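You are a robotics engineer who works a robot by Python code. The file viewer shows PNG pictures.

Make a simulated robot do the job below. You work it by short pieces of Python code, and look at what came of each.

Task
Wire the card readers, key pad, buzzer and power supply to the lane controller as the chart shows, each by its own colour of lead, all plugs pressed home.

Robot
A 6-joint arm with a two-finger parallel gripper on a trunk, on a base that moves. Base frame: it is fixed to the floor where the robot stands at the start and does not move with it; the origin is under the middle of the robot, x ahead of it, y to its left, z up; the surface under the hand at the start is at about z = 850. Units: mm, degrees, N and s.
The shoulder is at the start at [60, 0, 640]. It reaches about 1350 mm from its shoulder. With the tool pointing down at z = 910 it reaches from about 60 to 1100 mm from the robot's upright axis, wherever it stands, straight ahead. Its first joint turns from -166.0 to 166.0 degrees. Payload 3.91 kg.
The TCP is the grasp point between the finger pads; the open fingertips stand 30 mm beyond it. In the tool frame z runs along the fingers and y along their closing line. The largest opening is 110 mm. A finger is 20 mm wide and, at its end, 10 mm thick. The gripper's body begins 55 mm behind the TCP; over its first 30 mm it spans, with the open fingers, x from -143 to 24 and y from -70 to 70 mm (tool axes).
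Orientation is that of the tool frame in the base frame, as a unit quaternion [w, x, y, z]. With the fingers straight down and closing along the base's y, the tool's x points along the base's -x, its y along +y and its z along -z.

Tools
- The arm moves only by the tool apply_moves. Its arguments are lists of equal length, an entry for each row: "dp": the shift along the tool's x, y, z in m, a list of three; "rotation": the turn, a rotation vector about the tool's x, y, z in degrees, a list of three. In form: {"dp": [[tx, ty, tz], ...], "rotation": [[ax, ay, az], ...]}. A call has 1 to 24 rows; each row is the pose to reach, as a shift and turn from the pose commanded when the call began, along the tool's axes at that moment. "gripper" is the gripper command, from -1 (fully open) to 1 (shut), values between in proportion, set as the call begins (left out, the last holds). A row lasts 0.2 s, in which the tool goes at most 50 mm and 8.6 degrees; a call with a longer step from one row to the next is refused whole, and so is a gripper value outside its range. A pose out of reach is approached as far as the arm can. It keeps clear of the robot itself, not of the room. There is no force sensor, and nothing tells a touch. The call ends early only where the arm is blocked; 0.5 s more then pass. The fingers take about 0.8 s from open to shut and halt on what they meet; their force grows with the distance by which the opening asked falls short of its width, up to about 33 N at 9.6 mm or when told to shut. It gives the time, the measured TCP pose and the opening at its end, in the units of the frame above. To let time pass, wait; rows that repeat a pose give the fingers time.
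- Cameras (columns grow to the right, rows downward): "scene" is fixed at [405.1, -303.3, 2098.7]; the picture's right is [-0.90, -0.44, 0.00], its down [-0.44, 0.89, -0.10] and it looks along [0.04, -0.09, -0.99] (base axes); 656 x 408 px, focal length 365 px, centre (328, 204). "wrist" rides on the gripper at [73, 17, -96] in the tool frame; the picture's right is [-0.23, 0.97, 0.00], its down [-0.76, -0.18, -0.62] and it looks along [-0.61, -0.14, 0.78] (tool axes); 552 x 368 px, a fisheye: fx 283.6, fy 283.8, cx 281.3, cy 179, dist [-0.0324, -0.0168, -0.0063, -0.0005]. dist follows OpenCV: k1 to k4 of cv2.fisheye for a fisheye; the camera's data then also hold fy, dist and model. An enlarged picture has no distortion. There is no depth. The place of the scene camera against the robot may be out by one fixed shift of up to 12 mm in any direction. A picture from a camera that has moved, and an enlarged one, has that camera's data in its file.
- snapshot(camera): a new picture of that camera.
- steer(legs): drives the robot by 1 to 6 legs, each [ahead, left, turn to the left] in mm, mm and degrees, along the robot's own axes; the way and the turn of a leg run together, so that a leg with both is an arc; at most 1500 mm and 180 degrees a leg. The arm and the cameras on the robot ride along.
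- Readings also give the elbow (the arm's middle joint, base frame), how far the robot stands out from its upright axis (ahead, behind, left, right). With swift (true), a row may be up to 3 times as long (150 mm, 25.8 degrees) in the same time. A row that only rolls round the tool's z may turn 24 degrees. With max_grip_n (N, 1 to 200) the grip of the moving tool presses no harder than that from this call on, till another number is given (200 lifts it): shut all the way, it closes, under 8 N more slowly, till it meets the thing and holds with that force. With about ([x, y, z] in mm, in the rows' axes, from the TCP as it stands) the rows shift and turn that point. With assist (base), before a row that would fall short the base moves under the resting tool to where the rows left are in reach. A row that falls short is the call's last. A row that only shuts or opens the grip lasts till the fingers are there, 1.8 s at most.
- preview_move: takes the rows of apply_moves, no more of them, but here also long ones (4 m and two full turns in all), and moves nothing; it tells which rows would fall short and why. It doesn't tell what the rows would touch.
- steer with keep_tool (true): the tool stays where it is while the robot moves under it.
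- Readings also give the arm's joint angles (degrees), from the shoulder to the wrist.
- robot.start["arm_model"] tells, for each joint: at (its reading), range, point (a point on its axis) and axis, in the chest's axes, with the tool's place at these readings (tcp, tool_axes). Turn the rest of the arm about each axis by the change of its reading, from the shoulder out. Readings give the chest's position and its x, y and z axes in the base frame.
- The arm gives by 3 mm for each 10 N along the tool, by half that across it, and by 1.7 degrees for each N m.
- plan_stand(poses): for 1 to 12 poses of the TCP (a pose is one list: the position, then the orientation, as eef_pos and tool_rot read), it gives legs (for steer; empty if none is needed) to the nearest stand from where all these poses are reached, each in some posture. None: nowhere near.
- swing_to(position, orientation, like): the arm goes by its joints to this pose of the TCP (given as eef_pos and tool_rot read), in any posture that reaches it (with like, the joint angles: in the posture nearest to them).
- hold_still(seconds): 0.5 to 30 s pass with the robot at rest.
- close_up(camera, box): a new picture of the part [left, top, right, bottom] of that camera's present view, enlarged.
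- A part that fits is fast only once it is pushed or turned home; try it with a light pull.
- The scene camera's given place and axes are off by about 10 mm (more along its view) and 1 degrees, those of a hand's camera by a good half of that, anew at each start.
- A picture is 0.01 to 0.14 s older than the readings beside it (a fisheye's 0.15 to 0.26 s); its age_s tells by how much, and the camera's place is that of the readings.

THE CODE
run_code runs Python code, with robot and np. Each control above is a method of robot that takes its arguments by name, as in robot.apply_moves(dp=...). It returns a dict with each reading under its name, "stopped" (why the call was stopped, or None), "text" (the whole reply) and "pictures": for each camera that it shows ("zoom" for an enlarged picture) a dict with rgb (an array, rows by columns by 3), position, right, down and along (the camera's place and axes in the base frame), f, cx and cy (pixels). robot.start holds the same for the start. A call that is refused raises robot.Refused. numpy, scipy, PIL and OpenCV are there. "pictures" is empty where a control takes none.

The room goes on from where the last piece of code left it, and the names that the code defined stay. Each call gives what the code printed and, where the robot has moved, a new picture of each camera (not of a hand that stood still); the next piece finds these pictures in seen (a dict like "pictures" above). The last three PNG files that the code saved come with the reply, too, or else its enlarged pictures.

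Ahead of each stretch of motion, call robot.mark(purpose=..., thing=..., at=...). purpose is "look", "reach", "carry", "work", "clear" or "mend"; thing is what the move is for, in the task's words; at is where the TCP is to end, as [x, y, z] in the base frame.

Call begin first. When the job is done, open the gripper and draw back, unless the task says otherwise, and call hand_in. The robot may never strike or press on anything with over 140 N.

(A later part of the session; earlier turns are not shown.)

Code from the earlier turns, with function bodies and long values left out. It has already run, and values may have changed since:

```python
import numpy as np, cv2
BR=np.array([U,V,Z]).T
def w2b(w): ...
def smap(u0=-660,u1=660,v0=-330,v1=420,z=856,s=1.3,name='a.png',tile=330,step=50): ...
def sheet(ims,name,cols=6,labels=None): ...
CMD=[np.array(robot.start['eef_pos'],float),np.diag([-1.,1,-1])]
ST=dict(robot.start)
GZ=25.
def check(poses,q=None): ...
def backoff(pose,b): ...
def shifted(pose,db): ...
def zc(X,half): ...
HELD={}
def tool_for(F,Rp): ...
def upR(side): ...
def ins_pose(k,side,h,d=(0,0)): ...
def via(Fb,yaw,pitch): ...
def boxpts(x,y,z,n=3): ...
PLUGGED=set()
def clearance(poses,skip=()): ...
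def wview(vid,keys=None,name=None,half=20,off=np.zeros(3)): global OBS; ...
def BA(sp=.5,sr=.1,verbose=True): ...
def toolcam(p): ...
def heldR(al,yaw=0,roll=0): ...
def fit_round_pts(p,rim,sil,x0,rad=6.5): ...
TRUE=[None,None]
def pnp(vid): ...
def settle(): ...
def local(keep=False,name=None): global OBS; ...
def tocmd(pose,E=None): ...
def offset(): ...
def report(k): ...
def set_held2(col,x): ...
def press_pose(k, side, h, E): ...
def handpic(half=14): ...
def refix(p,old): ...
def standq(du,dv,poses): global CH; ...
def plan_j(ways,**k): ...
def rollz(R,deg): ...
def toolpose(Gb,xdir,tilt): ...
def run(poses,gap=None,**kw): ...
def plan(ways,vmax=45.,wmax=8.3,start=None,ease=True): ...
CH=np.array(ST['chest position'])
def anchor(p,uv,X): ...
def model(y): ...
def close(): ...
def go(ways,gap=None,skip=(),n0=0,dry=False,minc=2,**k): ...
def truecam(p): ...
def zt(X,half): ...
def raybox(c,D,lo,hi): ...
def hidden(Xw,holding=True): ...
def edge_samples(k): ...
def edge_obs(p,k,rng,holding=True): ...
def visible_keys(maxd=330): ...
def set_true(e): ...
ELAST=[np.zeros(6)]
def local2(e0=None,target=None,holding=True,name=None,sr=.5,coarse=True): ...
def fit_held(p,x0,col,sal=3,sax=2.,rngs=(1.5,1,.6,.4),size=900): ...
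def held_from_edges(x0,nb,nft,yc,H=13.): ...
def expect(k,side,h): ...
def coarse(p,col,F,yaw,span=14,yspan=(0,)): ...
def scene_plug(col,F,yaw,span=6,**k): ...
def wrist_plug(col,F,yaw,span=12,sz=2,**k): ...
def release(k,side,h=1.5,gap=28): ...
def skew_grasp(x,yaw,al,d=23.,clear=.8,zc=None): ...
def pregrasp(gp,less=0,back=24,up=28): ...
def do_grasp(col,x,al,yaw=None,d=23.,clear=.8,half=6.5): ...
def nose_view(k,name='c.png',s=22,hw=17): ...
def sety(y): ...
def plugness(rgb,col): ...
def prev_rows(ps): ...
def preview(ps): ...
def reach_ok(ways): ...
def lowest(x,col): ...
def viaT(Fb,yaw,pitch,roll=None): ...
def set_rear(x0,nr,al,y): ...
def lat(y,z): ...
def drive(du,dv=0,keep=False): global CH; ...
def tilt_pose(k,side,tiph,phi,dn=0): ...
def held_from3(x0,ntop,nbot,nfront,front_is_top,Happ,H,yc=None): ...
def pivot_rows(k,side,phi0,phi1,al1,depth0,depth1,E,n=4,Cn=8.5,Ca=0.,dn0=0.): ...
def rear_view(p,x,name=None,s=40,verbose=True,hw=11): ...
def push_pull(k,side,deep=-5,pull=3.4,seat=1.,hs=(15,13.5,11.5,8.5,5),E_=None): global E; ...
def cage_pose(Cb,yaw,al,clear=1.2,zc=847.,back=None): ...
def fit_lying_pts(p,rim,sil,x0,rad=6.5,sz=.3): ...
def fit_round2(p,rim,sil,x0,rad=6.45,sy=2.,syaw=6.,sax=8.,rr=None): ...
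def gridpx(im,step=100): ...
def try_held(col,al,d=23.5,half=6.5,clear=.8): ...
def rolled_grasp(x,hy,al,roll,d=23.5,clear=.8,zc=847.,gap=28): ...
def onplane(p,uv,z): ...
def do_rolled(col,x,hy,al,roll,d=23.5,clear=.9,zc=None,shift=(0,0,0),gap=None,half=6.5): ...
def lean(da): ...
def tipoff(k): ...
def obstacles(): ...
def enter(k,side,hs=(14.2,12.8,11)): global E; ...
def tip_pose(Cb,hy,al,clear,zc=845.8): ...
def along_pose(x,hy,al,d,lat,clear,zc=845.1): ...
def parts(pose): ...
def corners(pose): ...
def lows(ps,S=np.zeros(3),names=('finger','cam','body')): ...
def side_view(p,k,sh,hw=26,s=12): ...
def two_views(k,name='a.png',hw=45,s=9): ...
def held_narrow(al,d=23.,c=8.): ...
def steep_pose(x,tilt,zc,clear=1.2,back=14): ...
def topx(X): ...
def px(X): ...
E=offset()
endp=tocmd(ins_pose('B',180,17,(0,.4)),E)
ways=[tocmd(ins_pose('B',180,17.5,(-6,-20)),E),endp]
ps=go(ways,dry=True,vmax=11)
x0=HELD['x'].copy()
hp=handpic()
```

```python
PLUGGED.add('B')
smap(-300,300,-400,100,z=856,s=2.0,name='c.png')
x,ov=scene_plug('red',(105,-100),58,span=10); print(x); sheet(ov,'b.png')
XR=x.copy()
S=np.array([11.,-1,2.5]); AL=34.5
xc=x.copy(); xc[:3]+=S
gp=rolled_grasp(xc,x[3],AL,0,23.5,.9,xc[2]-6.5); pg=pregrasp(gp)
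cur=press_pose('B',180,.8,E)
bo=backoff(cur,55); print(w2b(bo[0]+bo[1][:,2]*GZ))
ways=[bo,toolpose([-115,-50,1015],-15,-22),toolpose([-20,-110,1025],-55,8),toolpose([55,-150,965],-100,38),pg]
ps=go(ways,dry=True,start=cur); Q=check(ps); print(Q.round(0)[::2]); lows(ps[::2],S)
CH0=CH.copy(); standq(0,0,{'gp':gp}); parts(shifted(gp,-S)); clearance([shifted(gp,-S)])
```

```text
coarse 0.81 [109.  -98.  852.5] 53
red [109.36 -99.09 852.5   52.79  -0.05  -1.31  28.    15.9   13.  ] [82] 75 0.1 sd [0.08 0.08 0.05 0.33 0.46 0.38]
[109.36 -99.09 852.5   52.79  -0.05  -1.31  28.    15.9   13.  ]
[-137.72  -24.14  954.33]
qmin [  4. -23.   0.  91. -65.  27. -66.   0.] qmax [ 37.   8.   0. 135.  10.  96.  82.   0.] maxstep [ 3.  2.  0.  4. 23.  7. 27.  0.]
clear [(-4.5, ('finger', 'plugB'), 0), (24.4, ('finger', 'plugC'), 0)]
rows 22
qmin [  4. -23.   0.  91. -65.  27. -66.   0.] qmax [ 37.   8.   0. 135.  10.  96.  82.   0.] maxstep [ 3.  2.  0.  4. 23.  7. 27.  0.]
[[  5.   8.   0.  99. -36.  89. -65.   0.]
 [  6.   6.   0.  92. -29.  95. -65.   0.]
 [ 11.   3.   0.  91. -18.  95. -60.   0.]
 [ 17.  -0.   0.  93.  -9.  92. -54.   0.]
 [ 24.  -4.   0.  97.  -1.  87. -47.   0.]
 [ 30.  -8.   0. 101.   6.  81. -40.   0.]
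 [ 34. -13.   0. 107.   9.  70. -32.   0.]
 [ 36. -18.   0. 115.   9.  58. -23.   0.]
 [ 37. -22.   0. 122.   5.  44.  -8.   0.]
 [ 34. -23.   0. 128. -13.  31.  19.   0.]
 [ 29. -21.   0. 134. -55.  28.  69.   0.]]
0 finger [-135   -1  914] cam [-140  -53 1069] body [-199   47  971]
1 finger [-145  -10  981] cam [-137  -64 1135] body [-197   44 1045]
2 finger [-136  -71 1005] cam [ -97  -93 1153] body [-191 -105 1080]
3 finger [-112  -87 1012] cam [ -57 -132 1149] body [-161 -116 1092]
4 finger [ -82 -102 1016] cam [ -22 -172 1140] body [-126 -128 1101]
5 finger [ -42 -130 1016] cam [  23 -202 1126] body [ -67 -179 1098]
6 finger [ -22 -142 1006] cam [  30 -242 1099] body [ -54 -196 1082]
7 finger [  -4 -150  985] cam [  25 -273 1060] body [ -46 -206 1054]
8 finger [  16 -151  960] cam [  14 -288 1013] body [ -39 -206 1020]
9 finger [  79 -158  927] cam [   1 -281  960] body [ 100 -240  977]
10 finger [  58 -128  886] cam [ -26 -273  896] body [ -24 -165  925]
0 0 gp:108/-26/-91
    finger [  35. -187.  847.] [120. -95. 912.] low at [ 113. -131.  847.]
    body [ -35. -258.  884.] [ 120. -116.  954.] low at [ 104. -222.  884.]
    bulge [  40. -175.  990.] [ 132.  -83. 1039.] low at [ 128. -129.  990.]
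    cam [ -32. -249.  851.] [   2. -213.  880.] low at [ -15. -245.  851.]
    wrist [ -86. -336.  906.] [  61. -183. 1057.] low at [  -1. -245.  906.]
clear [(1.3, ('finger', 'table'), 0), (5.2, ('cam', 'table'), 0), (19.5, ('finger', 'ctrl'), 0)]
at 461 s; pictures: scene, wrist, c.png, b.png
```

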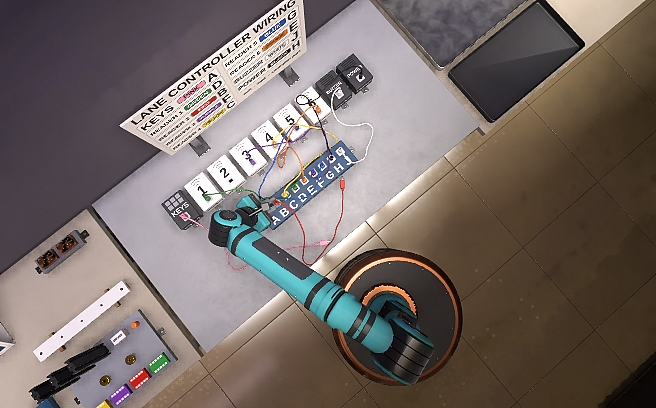

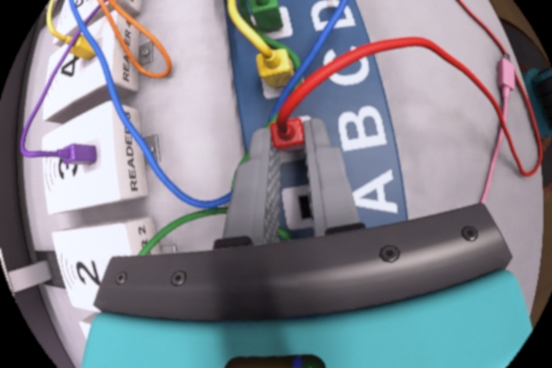

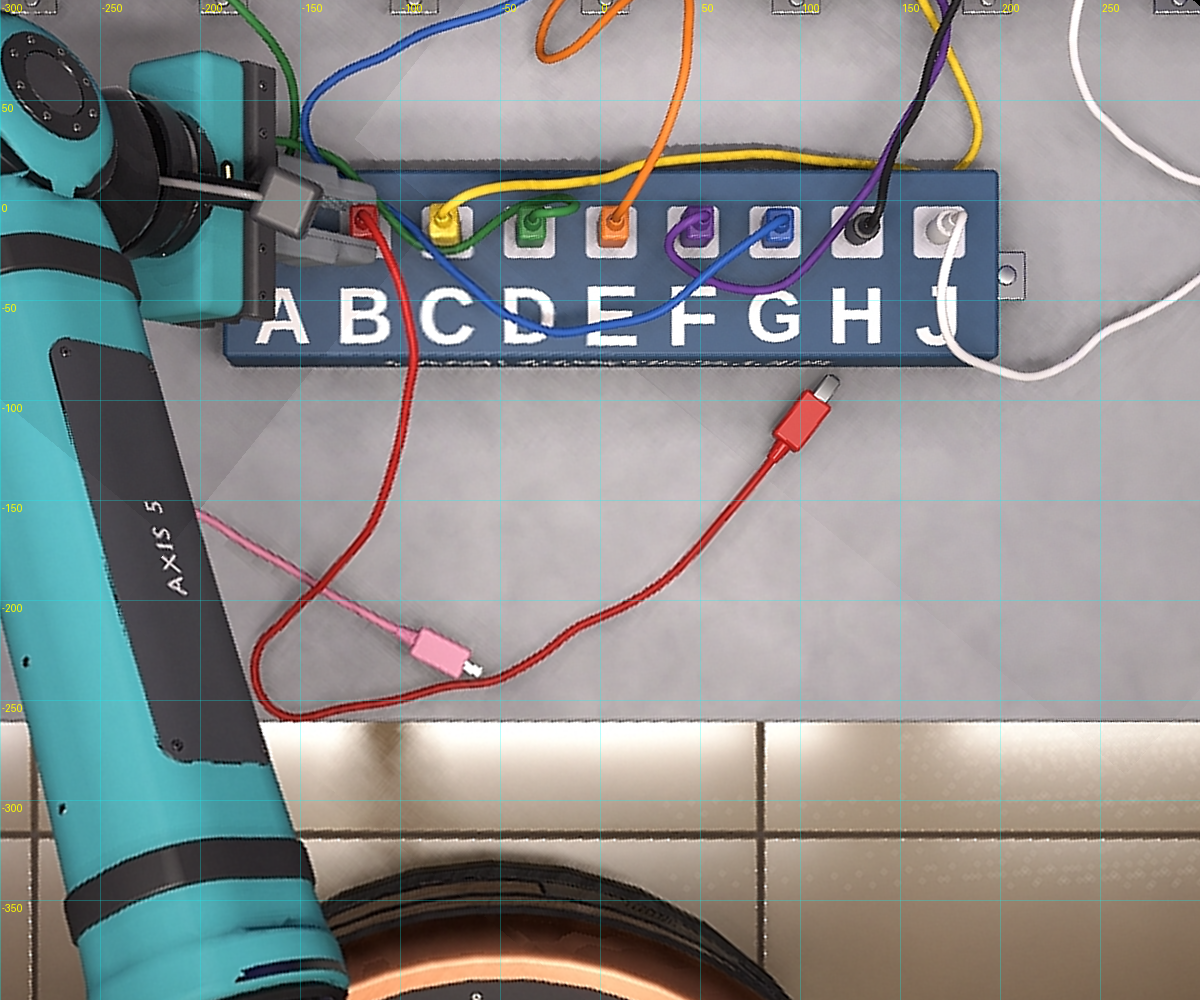

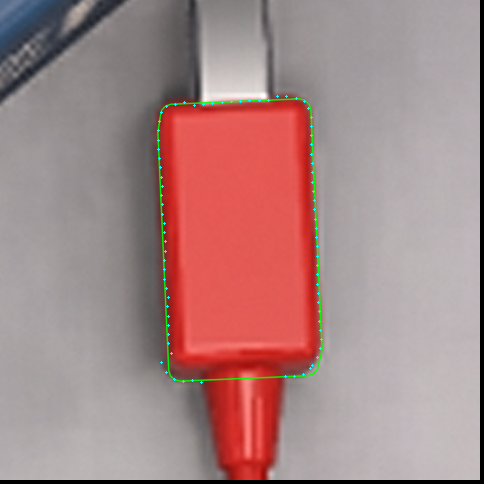

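```python
robot.mark(purpose='clear',thing='red plug in port B',at=[float(v) for v in bo[0]])
run([cur],gap=24)
n1=3
run(ps[:n1])
robot.mark(purpose='reach',thing='red plug for reader 2',at=[float(v) for v in gp[0]])
assert preview(ps[n1:n1+24])
run(ps[n1:],gap=28); settle()
print(ST['joint angles'],(np.array(ST['eef_pos'])-CMD[0])@BR)
xs,ovs=scene_plug('red',XR[:2],XR[3])
x,ov=wrist_plug('red',xc[:3],xc[3]); print(x,'S',x[:3]-XR[:3]); sheet(ov+ovs,'b.png')
smap(-460,460,-300,260,z=856,s=2.0,name='a.png')
```

```text
t 461.4 tcp [-129.03  -25.96  930.8 ] err [-10.12  -1.53  -0.16] rot [0.15 0.19 0.68] gap 23.8 q [5.1, 6.8, 0.0, 101.4, -36.2, 86.8, -65.0] 
t 462.7 tcp [-152.54  -35.37 1013.6 ] err [-9.21 -3.17 -0.26] rot [0.01 0.45 0.47] gap 23.8 q [4.8, 5.7, 0.0, 92.6, -28.9, 95.0, -65.3] 
t 467.1 tcp [  71.62 -155.73  902.4 ] err [-8.49 -2.63 -0.23] rot [-0.13  0.6   0.48] gap 27.7 q [26.9, -19.9, 0.0, 135.2, -63.6, 30.2, 81.1] 
t 467.6 tcp [  71.84 -155.74  902.4 ] err [-8.27 -2.64 -0.23] rot [-0.18  0.61  0.54] gap 27.7 q [26.9, -19.9, 0.0, 135.1, -63.5, 30.2, 81.0] 
[26.9, -19.9, 0.0, 135.1, -63.5, 30.2, 81.0] [-8.27 -2.64 -0.23]
coarse 0.18 [103.36 -99.09 852.5 ] 47.79310402009292
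red [ 103.38 -100.98  852.5    51.74   -0.     -0.     28.     15.9    13.  ] [16] 11 0.14 sd [0.24 0.18 0.05 1.62 0.5  0.5 ]
coarse 0.79 [126.36 -96.09 855.  ] 52.79310402009292
red [125.96 -96.32 855.4   53.56  -0.38  -0.02  28.    15.9   13.  ] [82] 78 0.03 sd [0.64 0.78 0.19 0.29 0.31 0.38]
[125.96 -96.32 855.4   53.56  -0.38  -0.02  28.    15.9   13.  ] S [16.6   2.77  2.91]
at 468 s; pictures: scene, wrist, b.png, a.png
```

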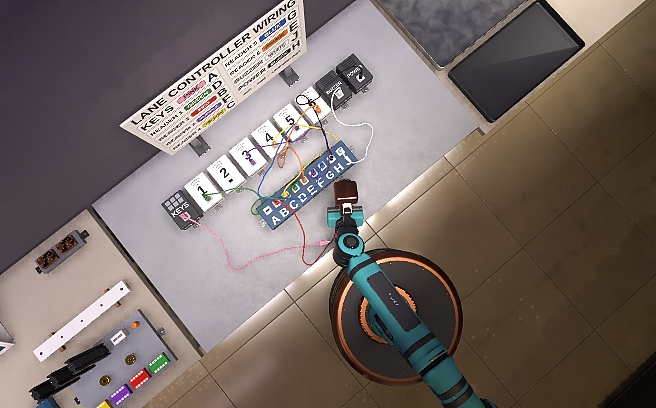

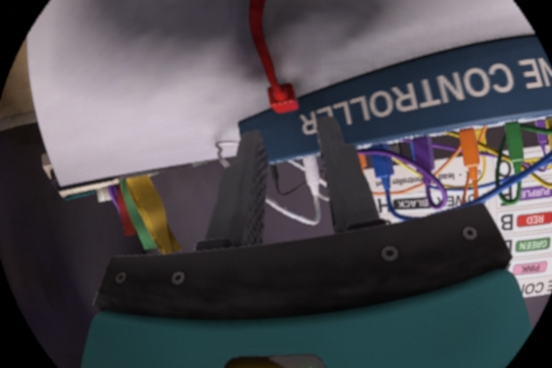

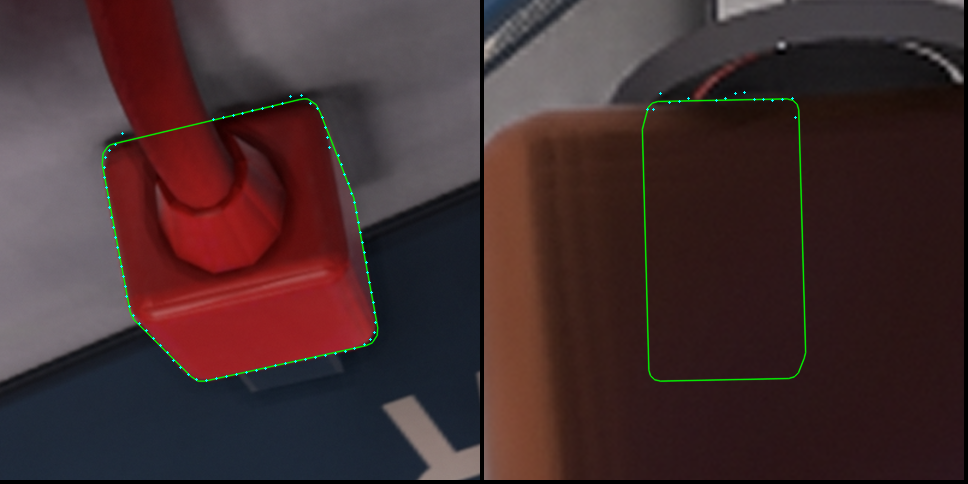

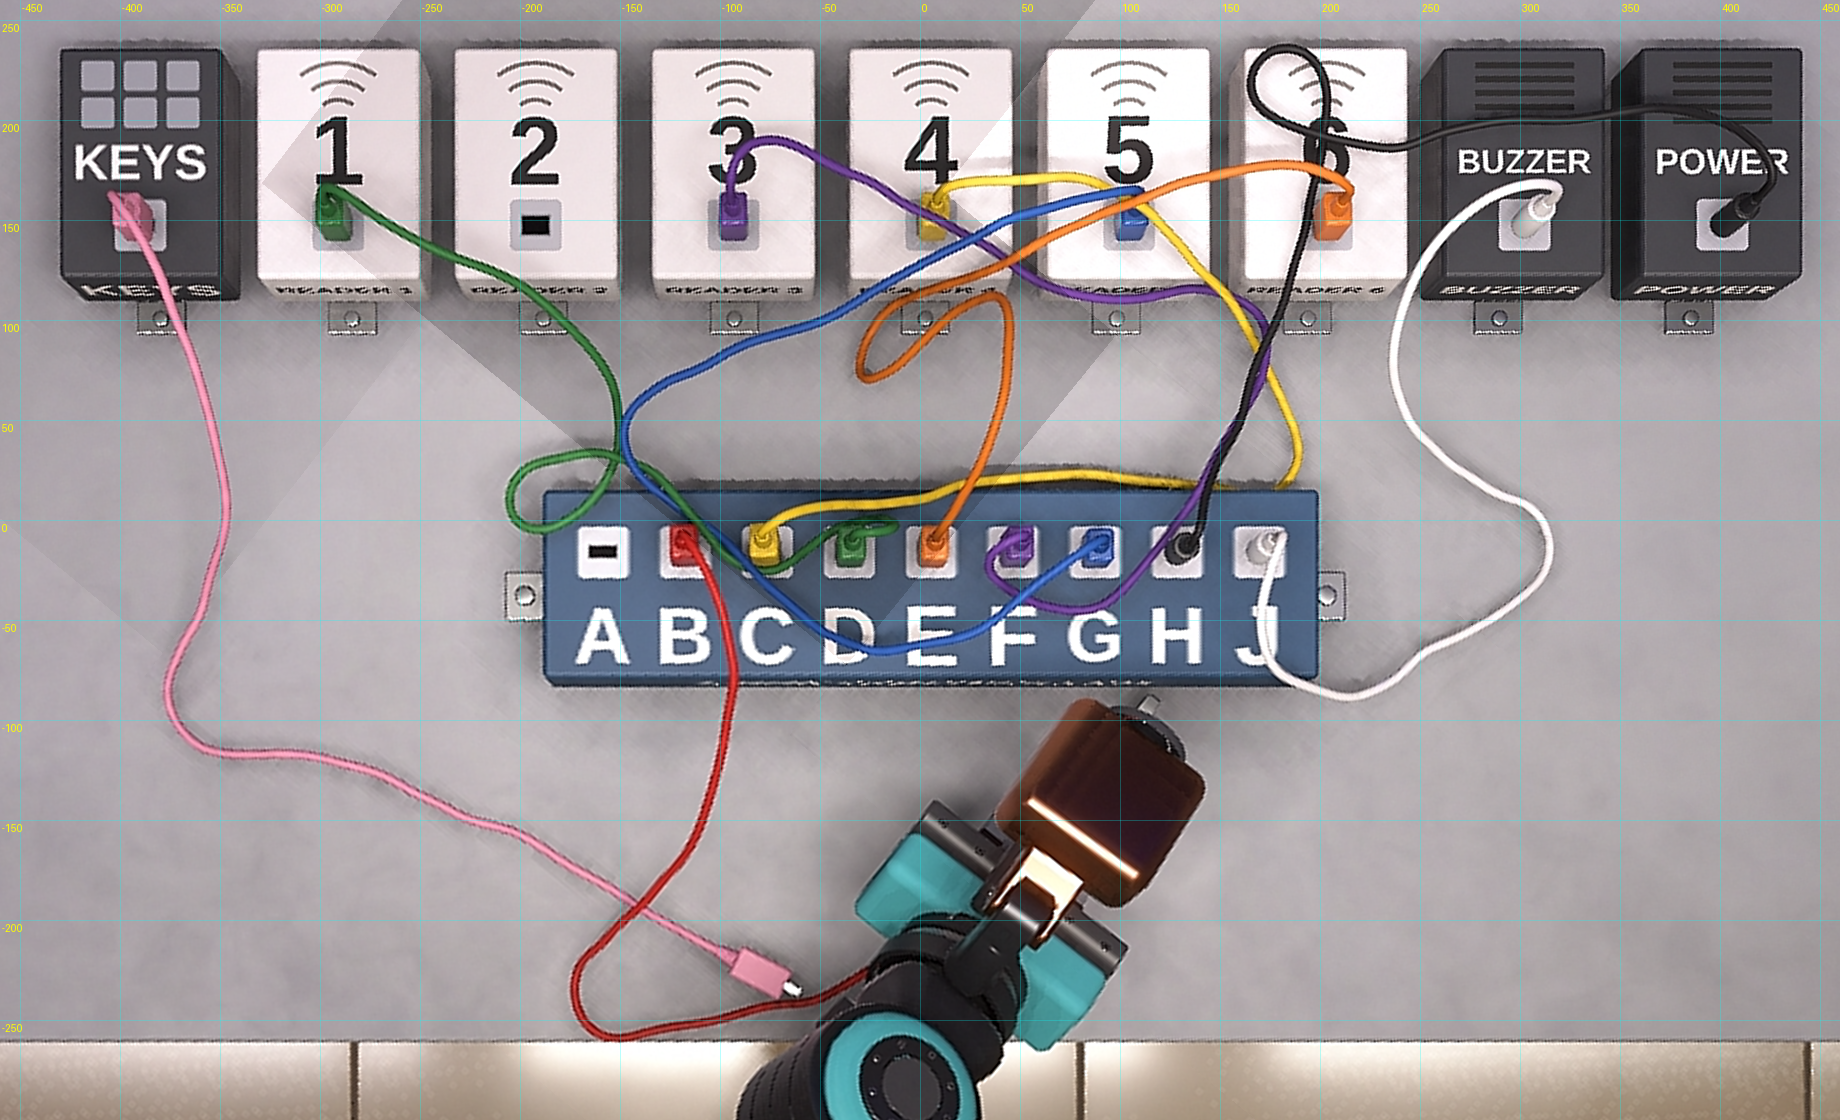

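```python
S=x[:3]-XR[:3]; AL=34.7
gp=rolled_grasp(x,x[3],AL,0,23.5,.9,x[2]-6.5)
robot.mark(purpose='reach',thing='red plug for reader 2',at=[float(v) for v in gp[0]])
do_rolled('red',x,x[3],AL,0,shift=-S)
x0=HELD['x'].copy(); hp=handpic(); rear_view(hp,x0,'b.png')
```

```text
clear [(1.3, ('finger', 'table'), 3), (5.8, ('cam', 'table'), 3), (19.8, ('finger', 'ctrl'), 3)]
t 468.9 tcp [  91.34 -131.7   875.6 ] err [-9.4  -1.22  0.5 ] rot [-0.05  0.33  0.38] gap 27.7 q [29.8, -16.1, 0.0, 135.5, -70.0, 25.8, 86.5] 
t 469.4 tcp [  91.44 -131.44  875.6 ] err [-9.29 -0.95  0.5 ] rot [-0.11  0.23  0.61] gap 15.1 q [30.0, -16.1, 0.0, 135.5, -70.0, 25.4, 86.1] 
t 469.9 tcp [  91.44 -131.44  875.6 ] err [-9.29 -0.95  0.5 ] rot [-0.17  0.18  0.75] gap 15.1 q [30.0, -16.1, 0.0, 135.5, -70.1, 25.3, 86.1] 
F [-8.48 -0.4  45.79]
n edges at y -5.5 -3 : 7.54(14) 6.21(4) 5.76(4) 5.46(4) 5.16(3) 4.96(3)
n edges at y 3 5.2 : 7.79(14) 6.26(3) 5.61(6) 5.39(7) 5.19(4) 4.94(4) -6.66(6) -6.91(7) -8.74(3)
y edges at n -5 -3 : -8.09(3) 8.26(7) 8.61(5)
y edges at n 2 5 : -9.06(3) -8.09(3) -7.69(3) -6.99(2) 6.64(3) 7.46(4)
at 470 s; pictures: scene, wrist, b.png
```

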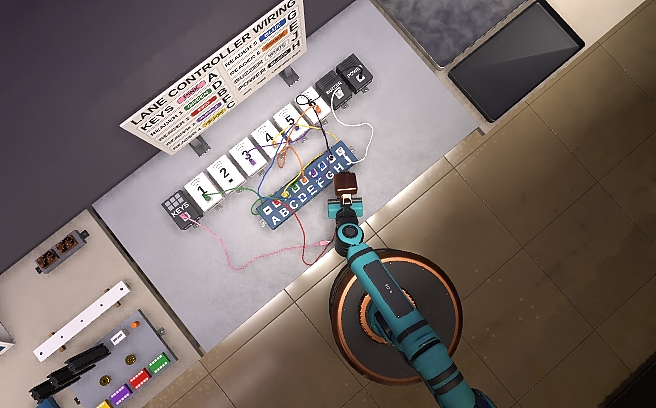

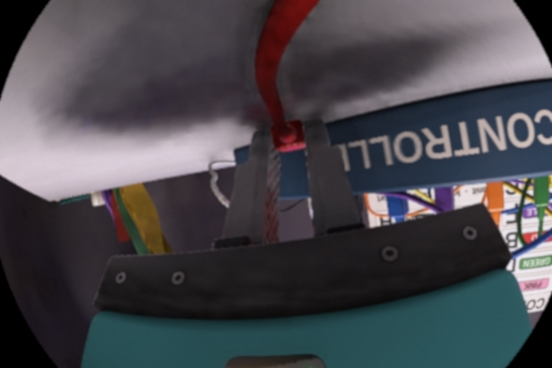

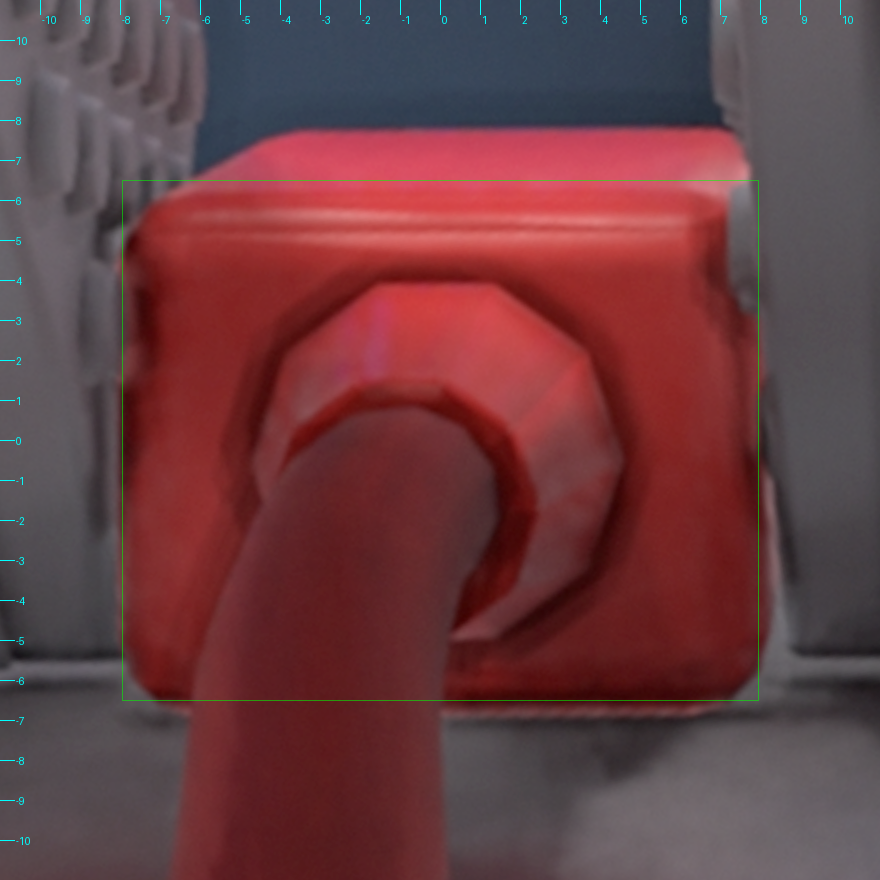

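```python
held_from_edges(x0,-6.9,7.79,.1)
S1=np.array([19.,-7,3]); Eg=(BR@-S1,np.eye(3))
F0=w2b(CMD[0]+CMD[1]@HELD['F']); print(F0)
endp=tocmd(ins_pose('2',180,42,(14,4)),Eg)
ways=[via(F0+[-4,-8,34],54,4),via([125,-105,985],75,24),via([120,-30,1075],112,52),via([20,70,1085],150,76),via([-100,125,1050],175,87),via([-146,134,990],180,90),endp]
ps=go(ways,dry=True,n0=1,vmax=40); Q=check(ps); print(Q.round(0)[::2]); lows(ps[::2],S1,names=('finger','cam','bulge'))
for h in (42,0,-1):
    q=ins_pose('2',180,h,(14,4) if h>30 else (0,0)); parts(q); clearance([q])
print([b for b in obstacles() if b[0] in('devK','dev1','plugK','plug1')])
```

```text
rear n -0.4 front n 0.25 alpha 36.15 F [-8.7  -0.3  45.63]
[126.2  -96.5  856.28]
qmin [  6. -18.   0.  62. -59.  27. -77.   0.] qmax [ 44.  23.   0. 133.   6. 109.  75.   0.] maxstep [ 4.  4.  0.  6. 23.  9. 25.  0.]
clear [(12.0, ('bulge', 'plug1'), 22)]
rows 24
qmin [  6. -18.   0.  62. -59.  27. -77.   0.] qmax [ 44.  23.   0. 133.   6. 109.  75.   0.] maxstep [ 4.  4.  0.  6. 23.  9. 25.  0.]
[[ 31. -17.   0. 133. -59.  27.  75.   0.]
 [ 37. -18.   0. 123. -17.  37.  26.   0.]
 [ 42. -16.   0. 114.   2.  52.  -3.   0.]
 [ 44. -10.   0. 102.   6.  68. -18.   0.]
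 [ 42.  -3.   0.  90.   5.  83. -29.   0.]
 [ 40.   4.   0.  80.   1.  95. -39.   0.]
 [ 35.  10.   0.  73.  -7. 102. -49.   0.]
 [ 28.  15.   0.  66. -15. 108. -58.   0.]
 [ 21.  19.   0.  62. -23. 109. -68.   0.]
 [ 14.  21.   0.  63. -30. 106. -75.   0.]
 [  9.  22.   0.  66. -34. 101. -77.   0.]
 [  6.  23.   0.  73. -34.  96. -72.   0.]]
0 finger [ 108 -127  865] cam [ -18 -241  877] bulge [ 128 -119 1007]
1 finger [  73 -108  934] cam [  18 -238  976] bulge [  86  -61 1069]
2 finger [ 120 -127  983] cam [  56 -244 1050] bulge [ 150  -62 1108]
3 finger [  80 -107 1030] cam [  87 -223 1119] bulge [  73  -14 1140]
4 finger [  84  -79 1068] cam [ 114 -174 1175] bulge [  54   27 1160]
5 finger [  88  -46 1088] cam [ 132 -114 1210] bulge [  29   63 1162]
6 finger [  58    5 1093] cam [  93  -61 1229] bulge [ -20   89 1149]
7 finger [  15   40 1096] cam [  49   -2 1241] bulge [ -85  107 1133]
8 finger [ -19  113 1094] cam [ -10   51 1244] bulge [-179  162 1111]
9 finger [ -99  101 1075] cam [ -84   88 1228] bulge [-259  153 1075]
10 finger [-155  160 1034] cam [-152  106 1188] bulge [-323  143 1020]
11 finger [-184  164  962] cam [-182  110 1116] bulge [-351  142  945]
    finger [-236.  120.  942.] [-170.  164. 1023.] low at [-186.  164.  942.]
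    body [-280.   72. 1003.] [-208.  212. 1075.] low at [-247.  212. 1003.]
    bulge [-363.  109.  926.] [-312.  175.  996.] low at [-352.  142.  926.]
    cam [-207.  107. 1097.] [-178.  138. 1123.] low at [-183.  110. 1097.]
    wrist [-385.   90. 1051.] [-233.  194. 1205.] low at [-317.  142. 1051.]
clear [(21.3, ('bulge', 'plug1'), 0), (23.1, ('bulge', 'plugK'), 0)]
    finger [-250.  116.  900.] [-184.  160.  981.] low at [-200.  160.  900.]
    body [-294.   68.  961.] [-222.  208. 1033.] low at [-261.  208.  961.]
    bulge [-377.  105.  884.] [-326.  171.  954.] low at [-366.  138.  884.]
    cam [-221.  103. 1055.] [-192.  134. 1081.] low at [-197.  106. 1055.]
    wrist [-399.   86. 1009.] [-247.  190. 1163.] low at [-331.  138. 1009.]
clear [(-5.5, ('bulge', 'devK'), 0), (7.7, ('bulge', 'dev1'), 0), (9.1, ('bulge', 'plugK'), 0), (10.8, ('finger', 'dev2'), 0)]
    finger [-250.  116.  899.] [-184.  160.  980.] low at [-200.  160.  899.]
    body [-294.   68.  960.] [-222.  208. 1032.] low at [-261.  208.  960.]
    bulge [-377.  105.  883.] [-326.  171.  953.] low at [-366.  138.  883.]
    cam [-221.  103. 1054.] [-192.  134. 1080.] low at [-197.  106. 1054.]
    wrist [-399.   86. 1008.] [-247.  190. 1162.] low at [-331.  138. 1008.]
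clear [(-6.5, ('bulge', 'devK'), 0), (6.7, ('bulge', 'dev1'), 0), (9.1, ('bulge', 'plugK'), 0), (9.8, ('finger', 'dev2'), 0)]
[('devK', (np.float64(-421.25912654686687), np.float64(-343.25912654686687)), (112, 226), (800, 889.4)), ('dev1', (np.float64(-324.88522122873536), np.float64(-246.88522122873536)), (112, 226), (800, 889.4)), ('plug1', (np.float64(-292.88522122873536), np.float64(-278.88522122873536)), (np.float64(130.02722660191418), np.float64(146.02722660191418)), (880, 930)), ('plugK', (np.float64(-389.25912654686687), np.float64(-375.25912654686687)), (np.float64(129.97664041695626), np.float64(145.97664041695626)), (880, 930))]
at 470 s; pictures: scene, wrist
```

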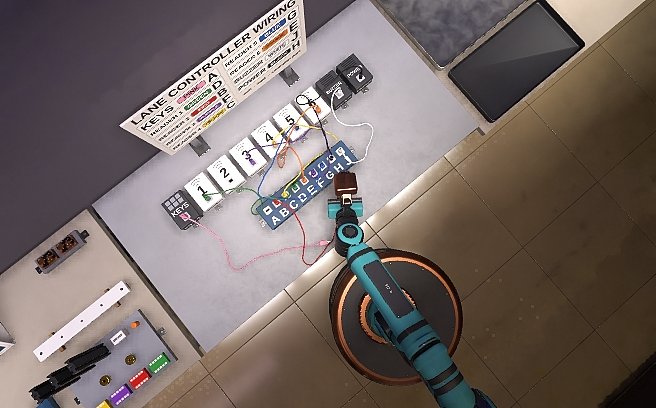

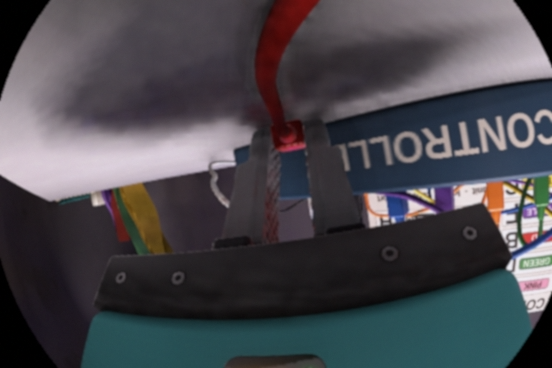

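```python
robot.mark(purpose='carry',thing='red plug to reader 2',at=[float(v) for v in endp[0]])
FS=[w2b(q[0]+q[1]@HELD['F']) for q in ps]
n1=[i for i,f in enumerate(FS) if f[0]<-70][0]+1; print(n1,FS[n1-1])
run(ps[:n1]); settle()
smap(-460,460,-300,260,z=856,s=2.0,name='a.png')
```

```text
20 [ -99.63  124.91 1050.21]
t 474.8 tcp [-127.02  124.31 1094.4 ] err [-9.79 -1.85  1.21] rot [-0.07  0.36  0.39] gap 15.0 q [10.1, 20.9, 0.0, 64.0, -31.9, 103.9, -77.0] 
t 475.4 tcp [-126.89  124.26 1094.4 ] err [-9.66 -1.9   1.21] rot [-0.05  0.39  0.34] gap 15.0 q [10.1, 20.9, 0.0, 64.0, -31.8, 103.9, -77.0]
at 476 s; pictures: scene, wrist, a.png
```

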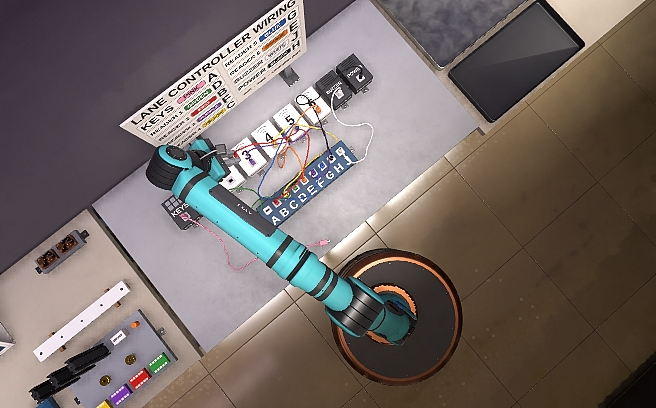

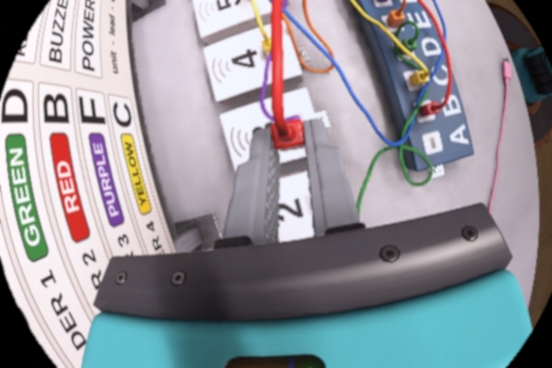

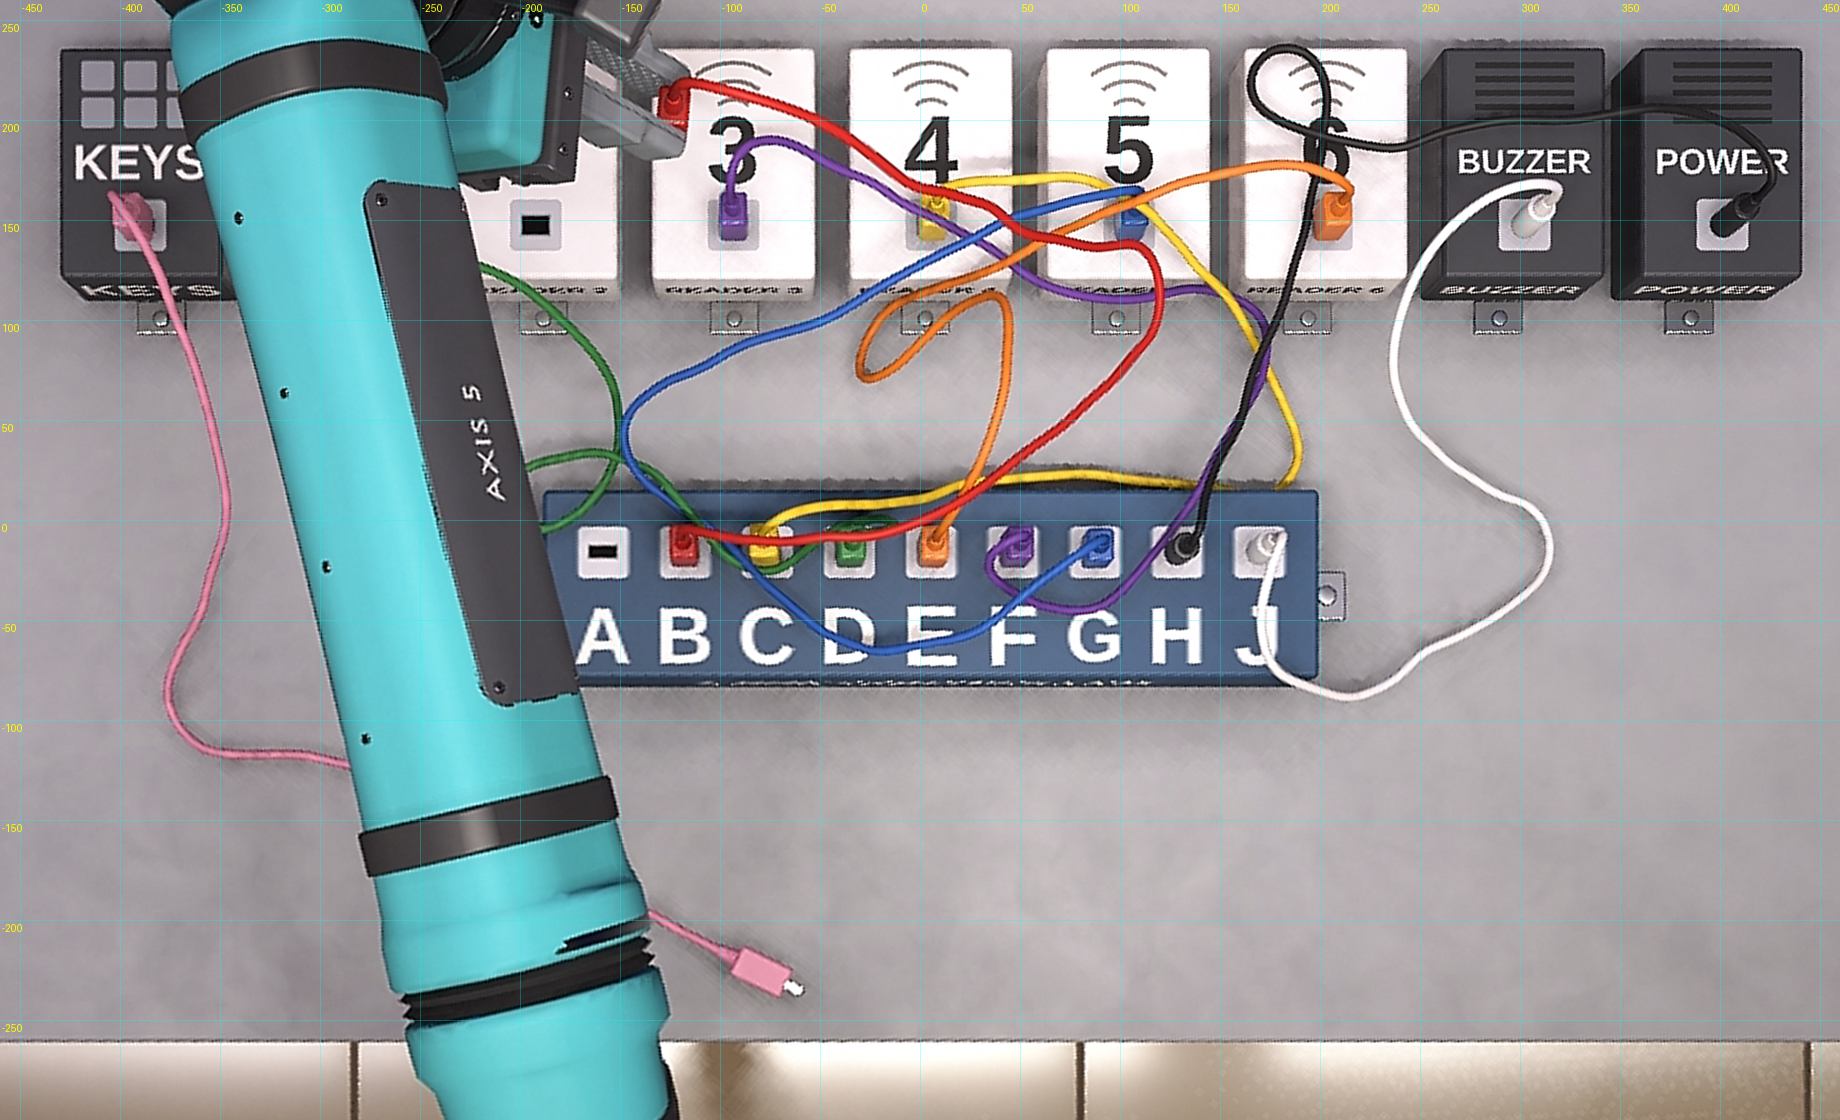

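```python
x0=HELD['x'].copy(); hp=handpic(); rear_view(hp,x0,'b.png')
try:
    e=local2(np.r_[Eg[0],0,0,0],name='a.png')
except Exception as ex: print(ex)
```

```text
n edges at y -5.5 -3 : 7.86(17) 6.46(8) 5.96(3)
n edges at y 3 5.2 : 8.29(15) 6.56(8) 5.91(2) 5.76(2) 4.74(4) -5.01(3) -6.54(10) -7.31(2) -7.71(3) -8.49(15) -9.51(8)
y edges at n -5 -3 : -8.94(2) -8.14(5) 6.21(6) 6.51(6) 7.01(2) 7.24(4) 8.19(10) 8.41(15) 8.61(7)
y edges at n 2 5 : -9.81(3) -9.04(4) -8.29(6) -7.94(10) -7.71(7) 6.11(2) 6.61(6) 6.79(6) 7.96(10)
true-cmd [ 0.  0. -0.] rot [0. 0. 0.] holes [] edges {} sd [15. 15. 15.]
at 476 s; pictures: b.png, a.png
```

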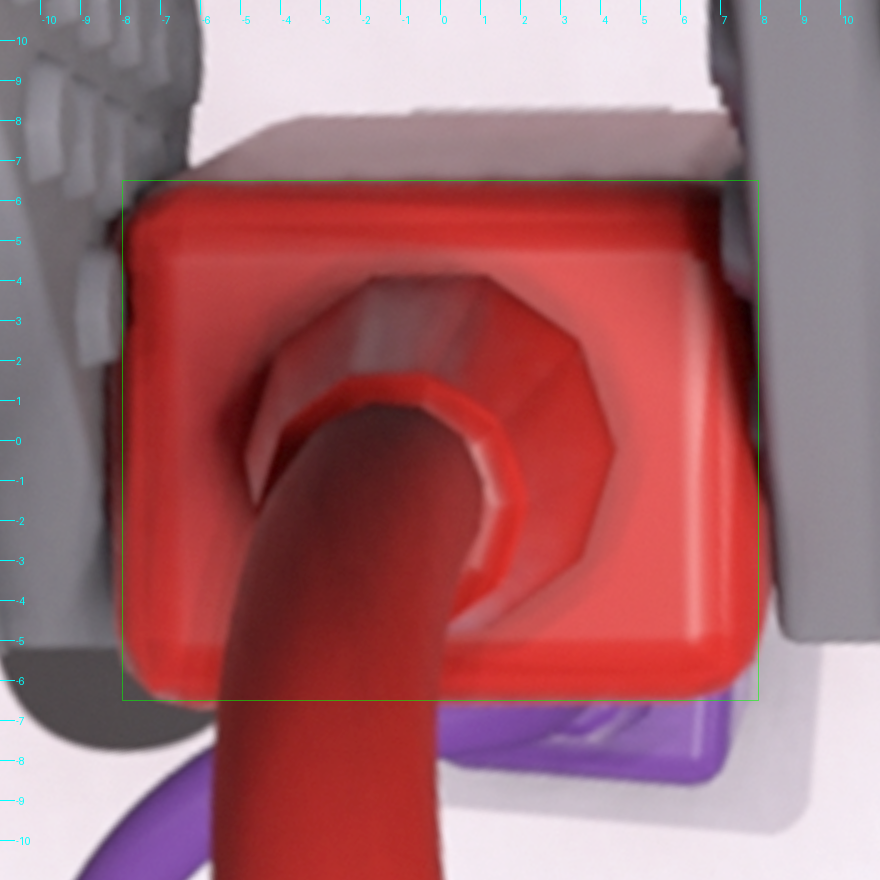

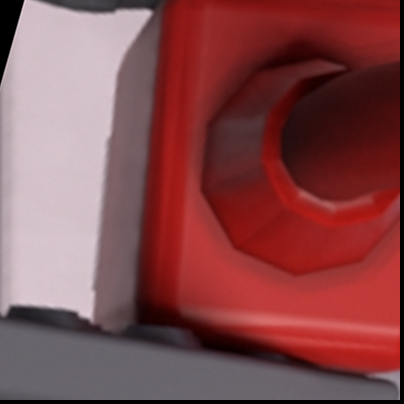

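```python
held_from_edges(x0,-6.6,8.15,-.05); XT=HELD['x'].copy()
ELAST[0]=np.r_[Eg[0],0,0,0]
lean(HELD['x'][3]-33.3); print(HELD['x'])
endp=tocmd(ins_pose('2',180,38,(14,5)),Eg)
ways=[tocmd(ins_pose('2',180,105,(28,4)),Eg),endp]
ps=go(ways,dry=True,vmax=32); clearance([shifted(q,-S1) for q in ps]); 
run(ps); settle()
e=local2(np.r_[Eg[0],0,0,0],target='2',name='a.png'); report('2'); parts(tuple(TRUE)); clearance([tuple(TRUE)])
smap(-460,100,-100,300,z=888,s=2.6,name='c.png')
```

```text
rear n -0.1 front n -0.05 alpha 36.26 F [-8.66 -0.35 45.66]
[-9.13 -0.35 45.34 33.3   0.    0.  ]
qmin [  7.  22.   0.  65. -32.  93. -77.   0.] qmax [ 10.  22.   0.  75. -32. 103. -72.   0.] maxstep [1. 1. 0. 3. 1. 2. 2. 0.]
clear [(14.7, ('bulge', 'plug1'), 5)]
rows 6
clear [(21.7, ('bulge', 'plug1'), 5), (23.6, ('bulge', 'plugK'), 5)]
t 477.4 tcp [-182.45  133.4   972.6 ] err [-8.67 -2.32  0.39] rot [-0.24  0.44  0.34] gap 15.0 q [6.1, 21.9, 0.0, 75.3, -31.2, 93.1, -71.7] 
t 478.0 tcp [-182.36  133.22  972.2 ] err [-8.59 -2.51 -0.01] rot [-0.33  0.5   0.32] gap 15.0 q [6.1, 21.9, 0.0, 75.4, -31.2, 93.0, -71.7] 
true-cmd [-19.15   7.26  -0.78] rot [0.34 0.44 0.3 ] holes ['A'] edges {'A': (47, 0.09), 'B': (14, 0.09), 'C': (17, 0.08), '2': (6, 0.01), '3': (18, 0.03)} sd [0.13 0.12 0.25]
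F-sock [13.68  5.41 40.2 ] tip-sock [13.58  5.49 26.7 ] tilt [-0.44  0.34] n -179.7
    finger [-231.  120.  941.] [-168.  165. 1023.] low at [-185.  121.  941.]
    body [-273.   72. 1004.] [-202.  212. 1077.] low at [-242.   72. 1004.]
    bulge [-359.  109.  934.] [-311.  175. 1004.] low at [-352.  142.  934.]
    cam [-197.  107. 1095.] [-167.  138. 1122.] low at [-173.  110. 1095.]
    wrist [-372.   89. 1057.] [-222.  194. 1210.] low at [-310.  142. 1057.]
clear [(23.6, ('bulge', 'plug1'), 0), (23.7, ('bulge', 'plugK'), 0)]
at 478 s; pictures: scene, wrist, a.png, c.png
```

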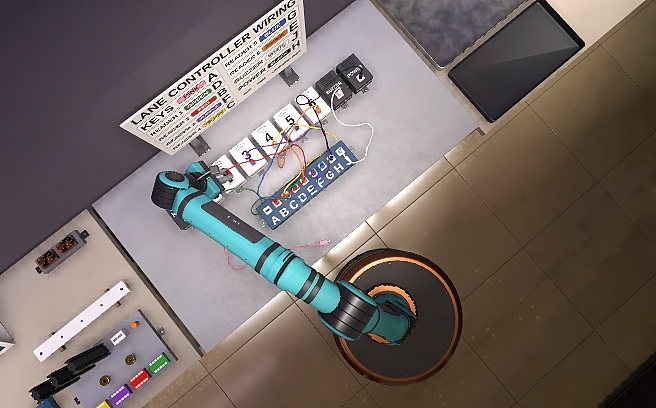

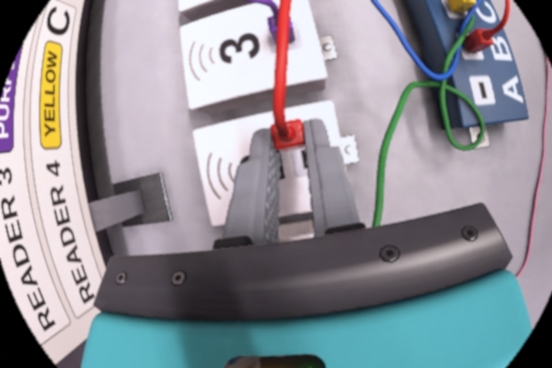

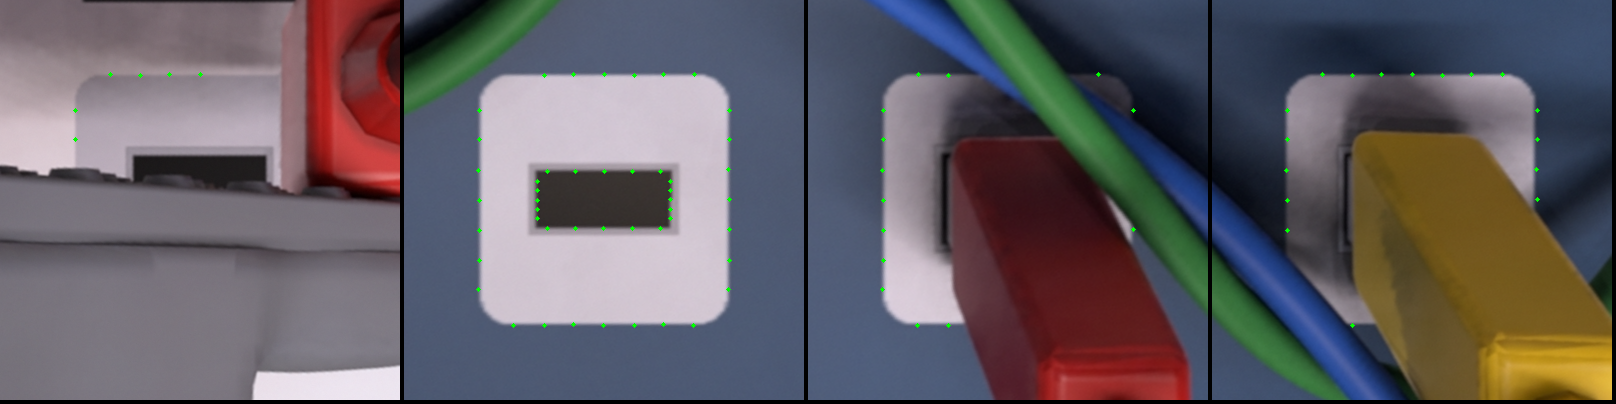

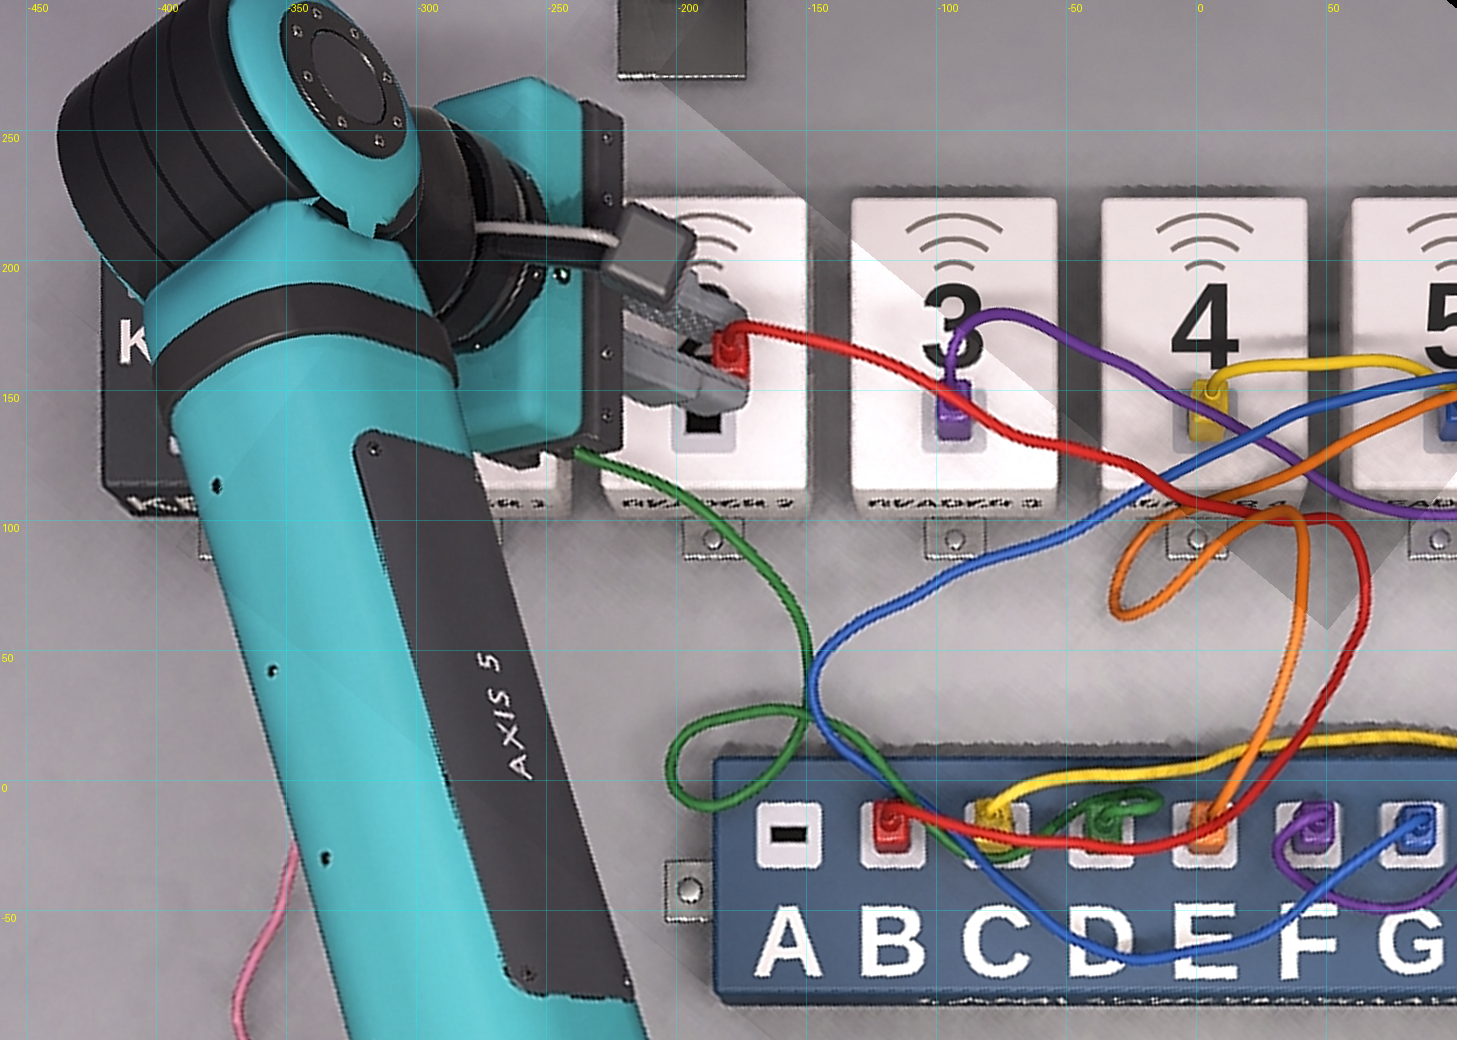

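```python
E=offset()
robot.mark(purpose='work',thing='red plug into reader 2',at=[float(v) for v in tocmd(ins_pose('2',180,0),E)[0]])
ways=[tocmd(ins_pose('2',180,25,(4,1.5)),E),tocmd(ins_pose('2',180,17),E)]
ps=plan(ways,vmax=11); assert preview(ps); run(ps); settle()
local2(target='2',name='a.png'); report('2'); nose_view('2'); parts(tuple(TRUE)); hp=handpic(); rear_view(hp,XT,'b.png')
```

```text
t 479.2 tcp [-198.61  128.16  950.1 ] err [-10.83  -2.51   1.22] rot [-0.3   0.48  0.22] gap 15.0 q [5.0, 22.2, 0.0, 77.3, -31.1, 92.4, -69.4] 
t 479.7 tcp [-198.61  128.16  949.8 ] err [-10.83  -2.51   0.92] rot [-0.3   0.48  0.22] gap 15.0 q [5.0, 22.2, 0.0, 77.3, -31.1, 92.4, -69.4] 
true-cmd [-19.75   7.18  -0.29] rot [0.25 0.61 0.06] holes ['A'] edges {'A': (48, 0.08), 'B': (12, 0.02), '2': (4, 0.01), '3': (11, 0.02)} sd [0.14 0.16 0.32]
F-sock [-0.67 -0.13 17.47] tip-sock [-0.71 -0.15  3.97] tilt [-0.18 -0.09] n 179.8
    finger [-246.  116.  918.] [-182.  160. 1000.] low at [-199.  160.  918.]
    body [-288.   68.  982.] [-217.  208. 1054.] low at [-257.  208.  982.]
    bulge [-374.  105.  911.] [-326.  171.  980.] low at [-366.  138.  911.]
    cam [-212.  103. 1072.] [-182.  134. 1099.] low at [-189.  106. 1072.]
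    wrist [-387.   86. 1033.] [-238.  191. 1187.] low at [-325.  138. 1033.]
n edges at y -5.5 -3 : 7.99(15) 6.56(10) 6.09(2)
n edges at y 3 5.2 : 8.46(19) 6.64(10) 4.81(4) -6.46(23)
y edges at n -5 -3 : -8.09(5) 6.24(5) 6.56(6) 7.29(3) 8.24(17) 8.46(20) 8.69(6)
y edges at n 2 5 : -8.96(3) -8.21(5) -7.89(9) -7.64(6) 6.66(7) 7.04(2) 7.29(3) 7.89(13)
at 480 s; pictures: scene, wrist, a.png, c.png, b.png
```

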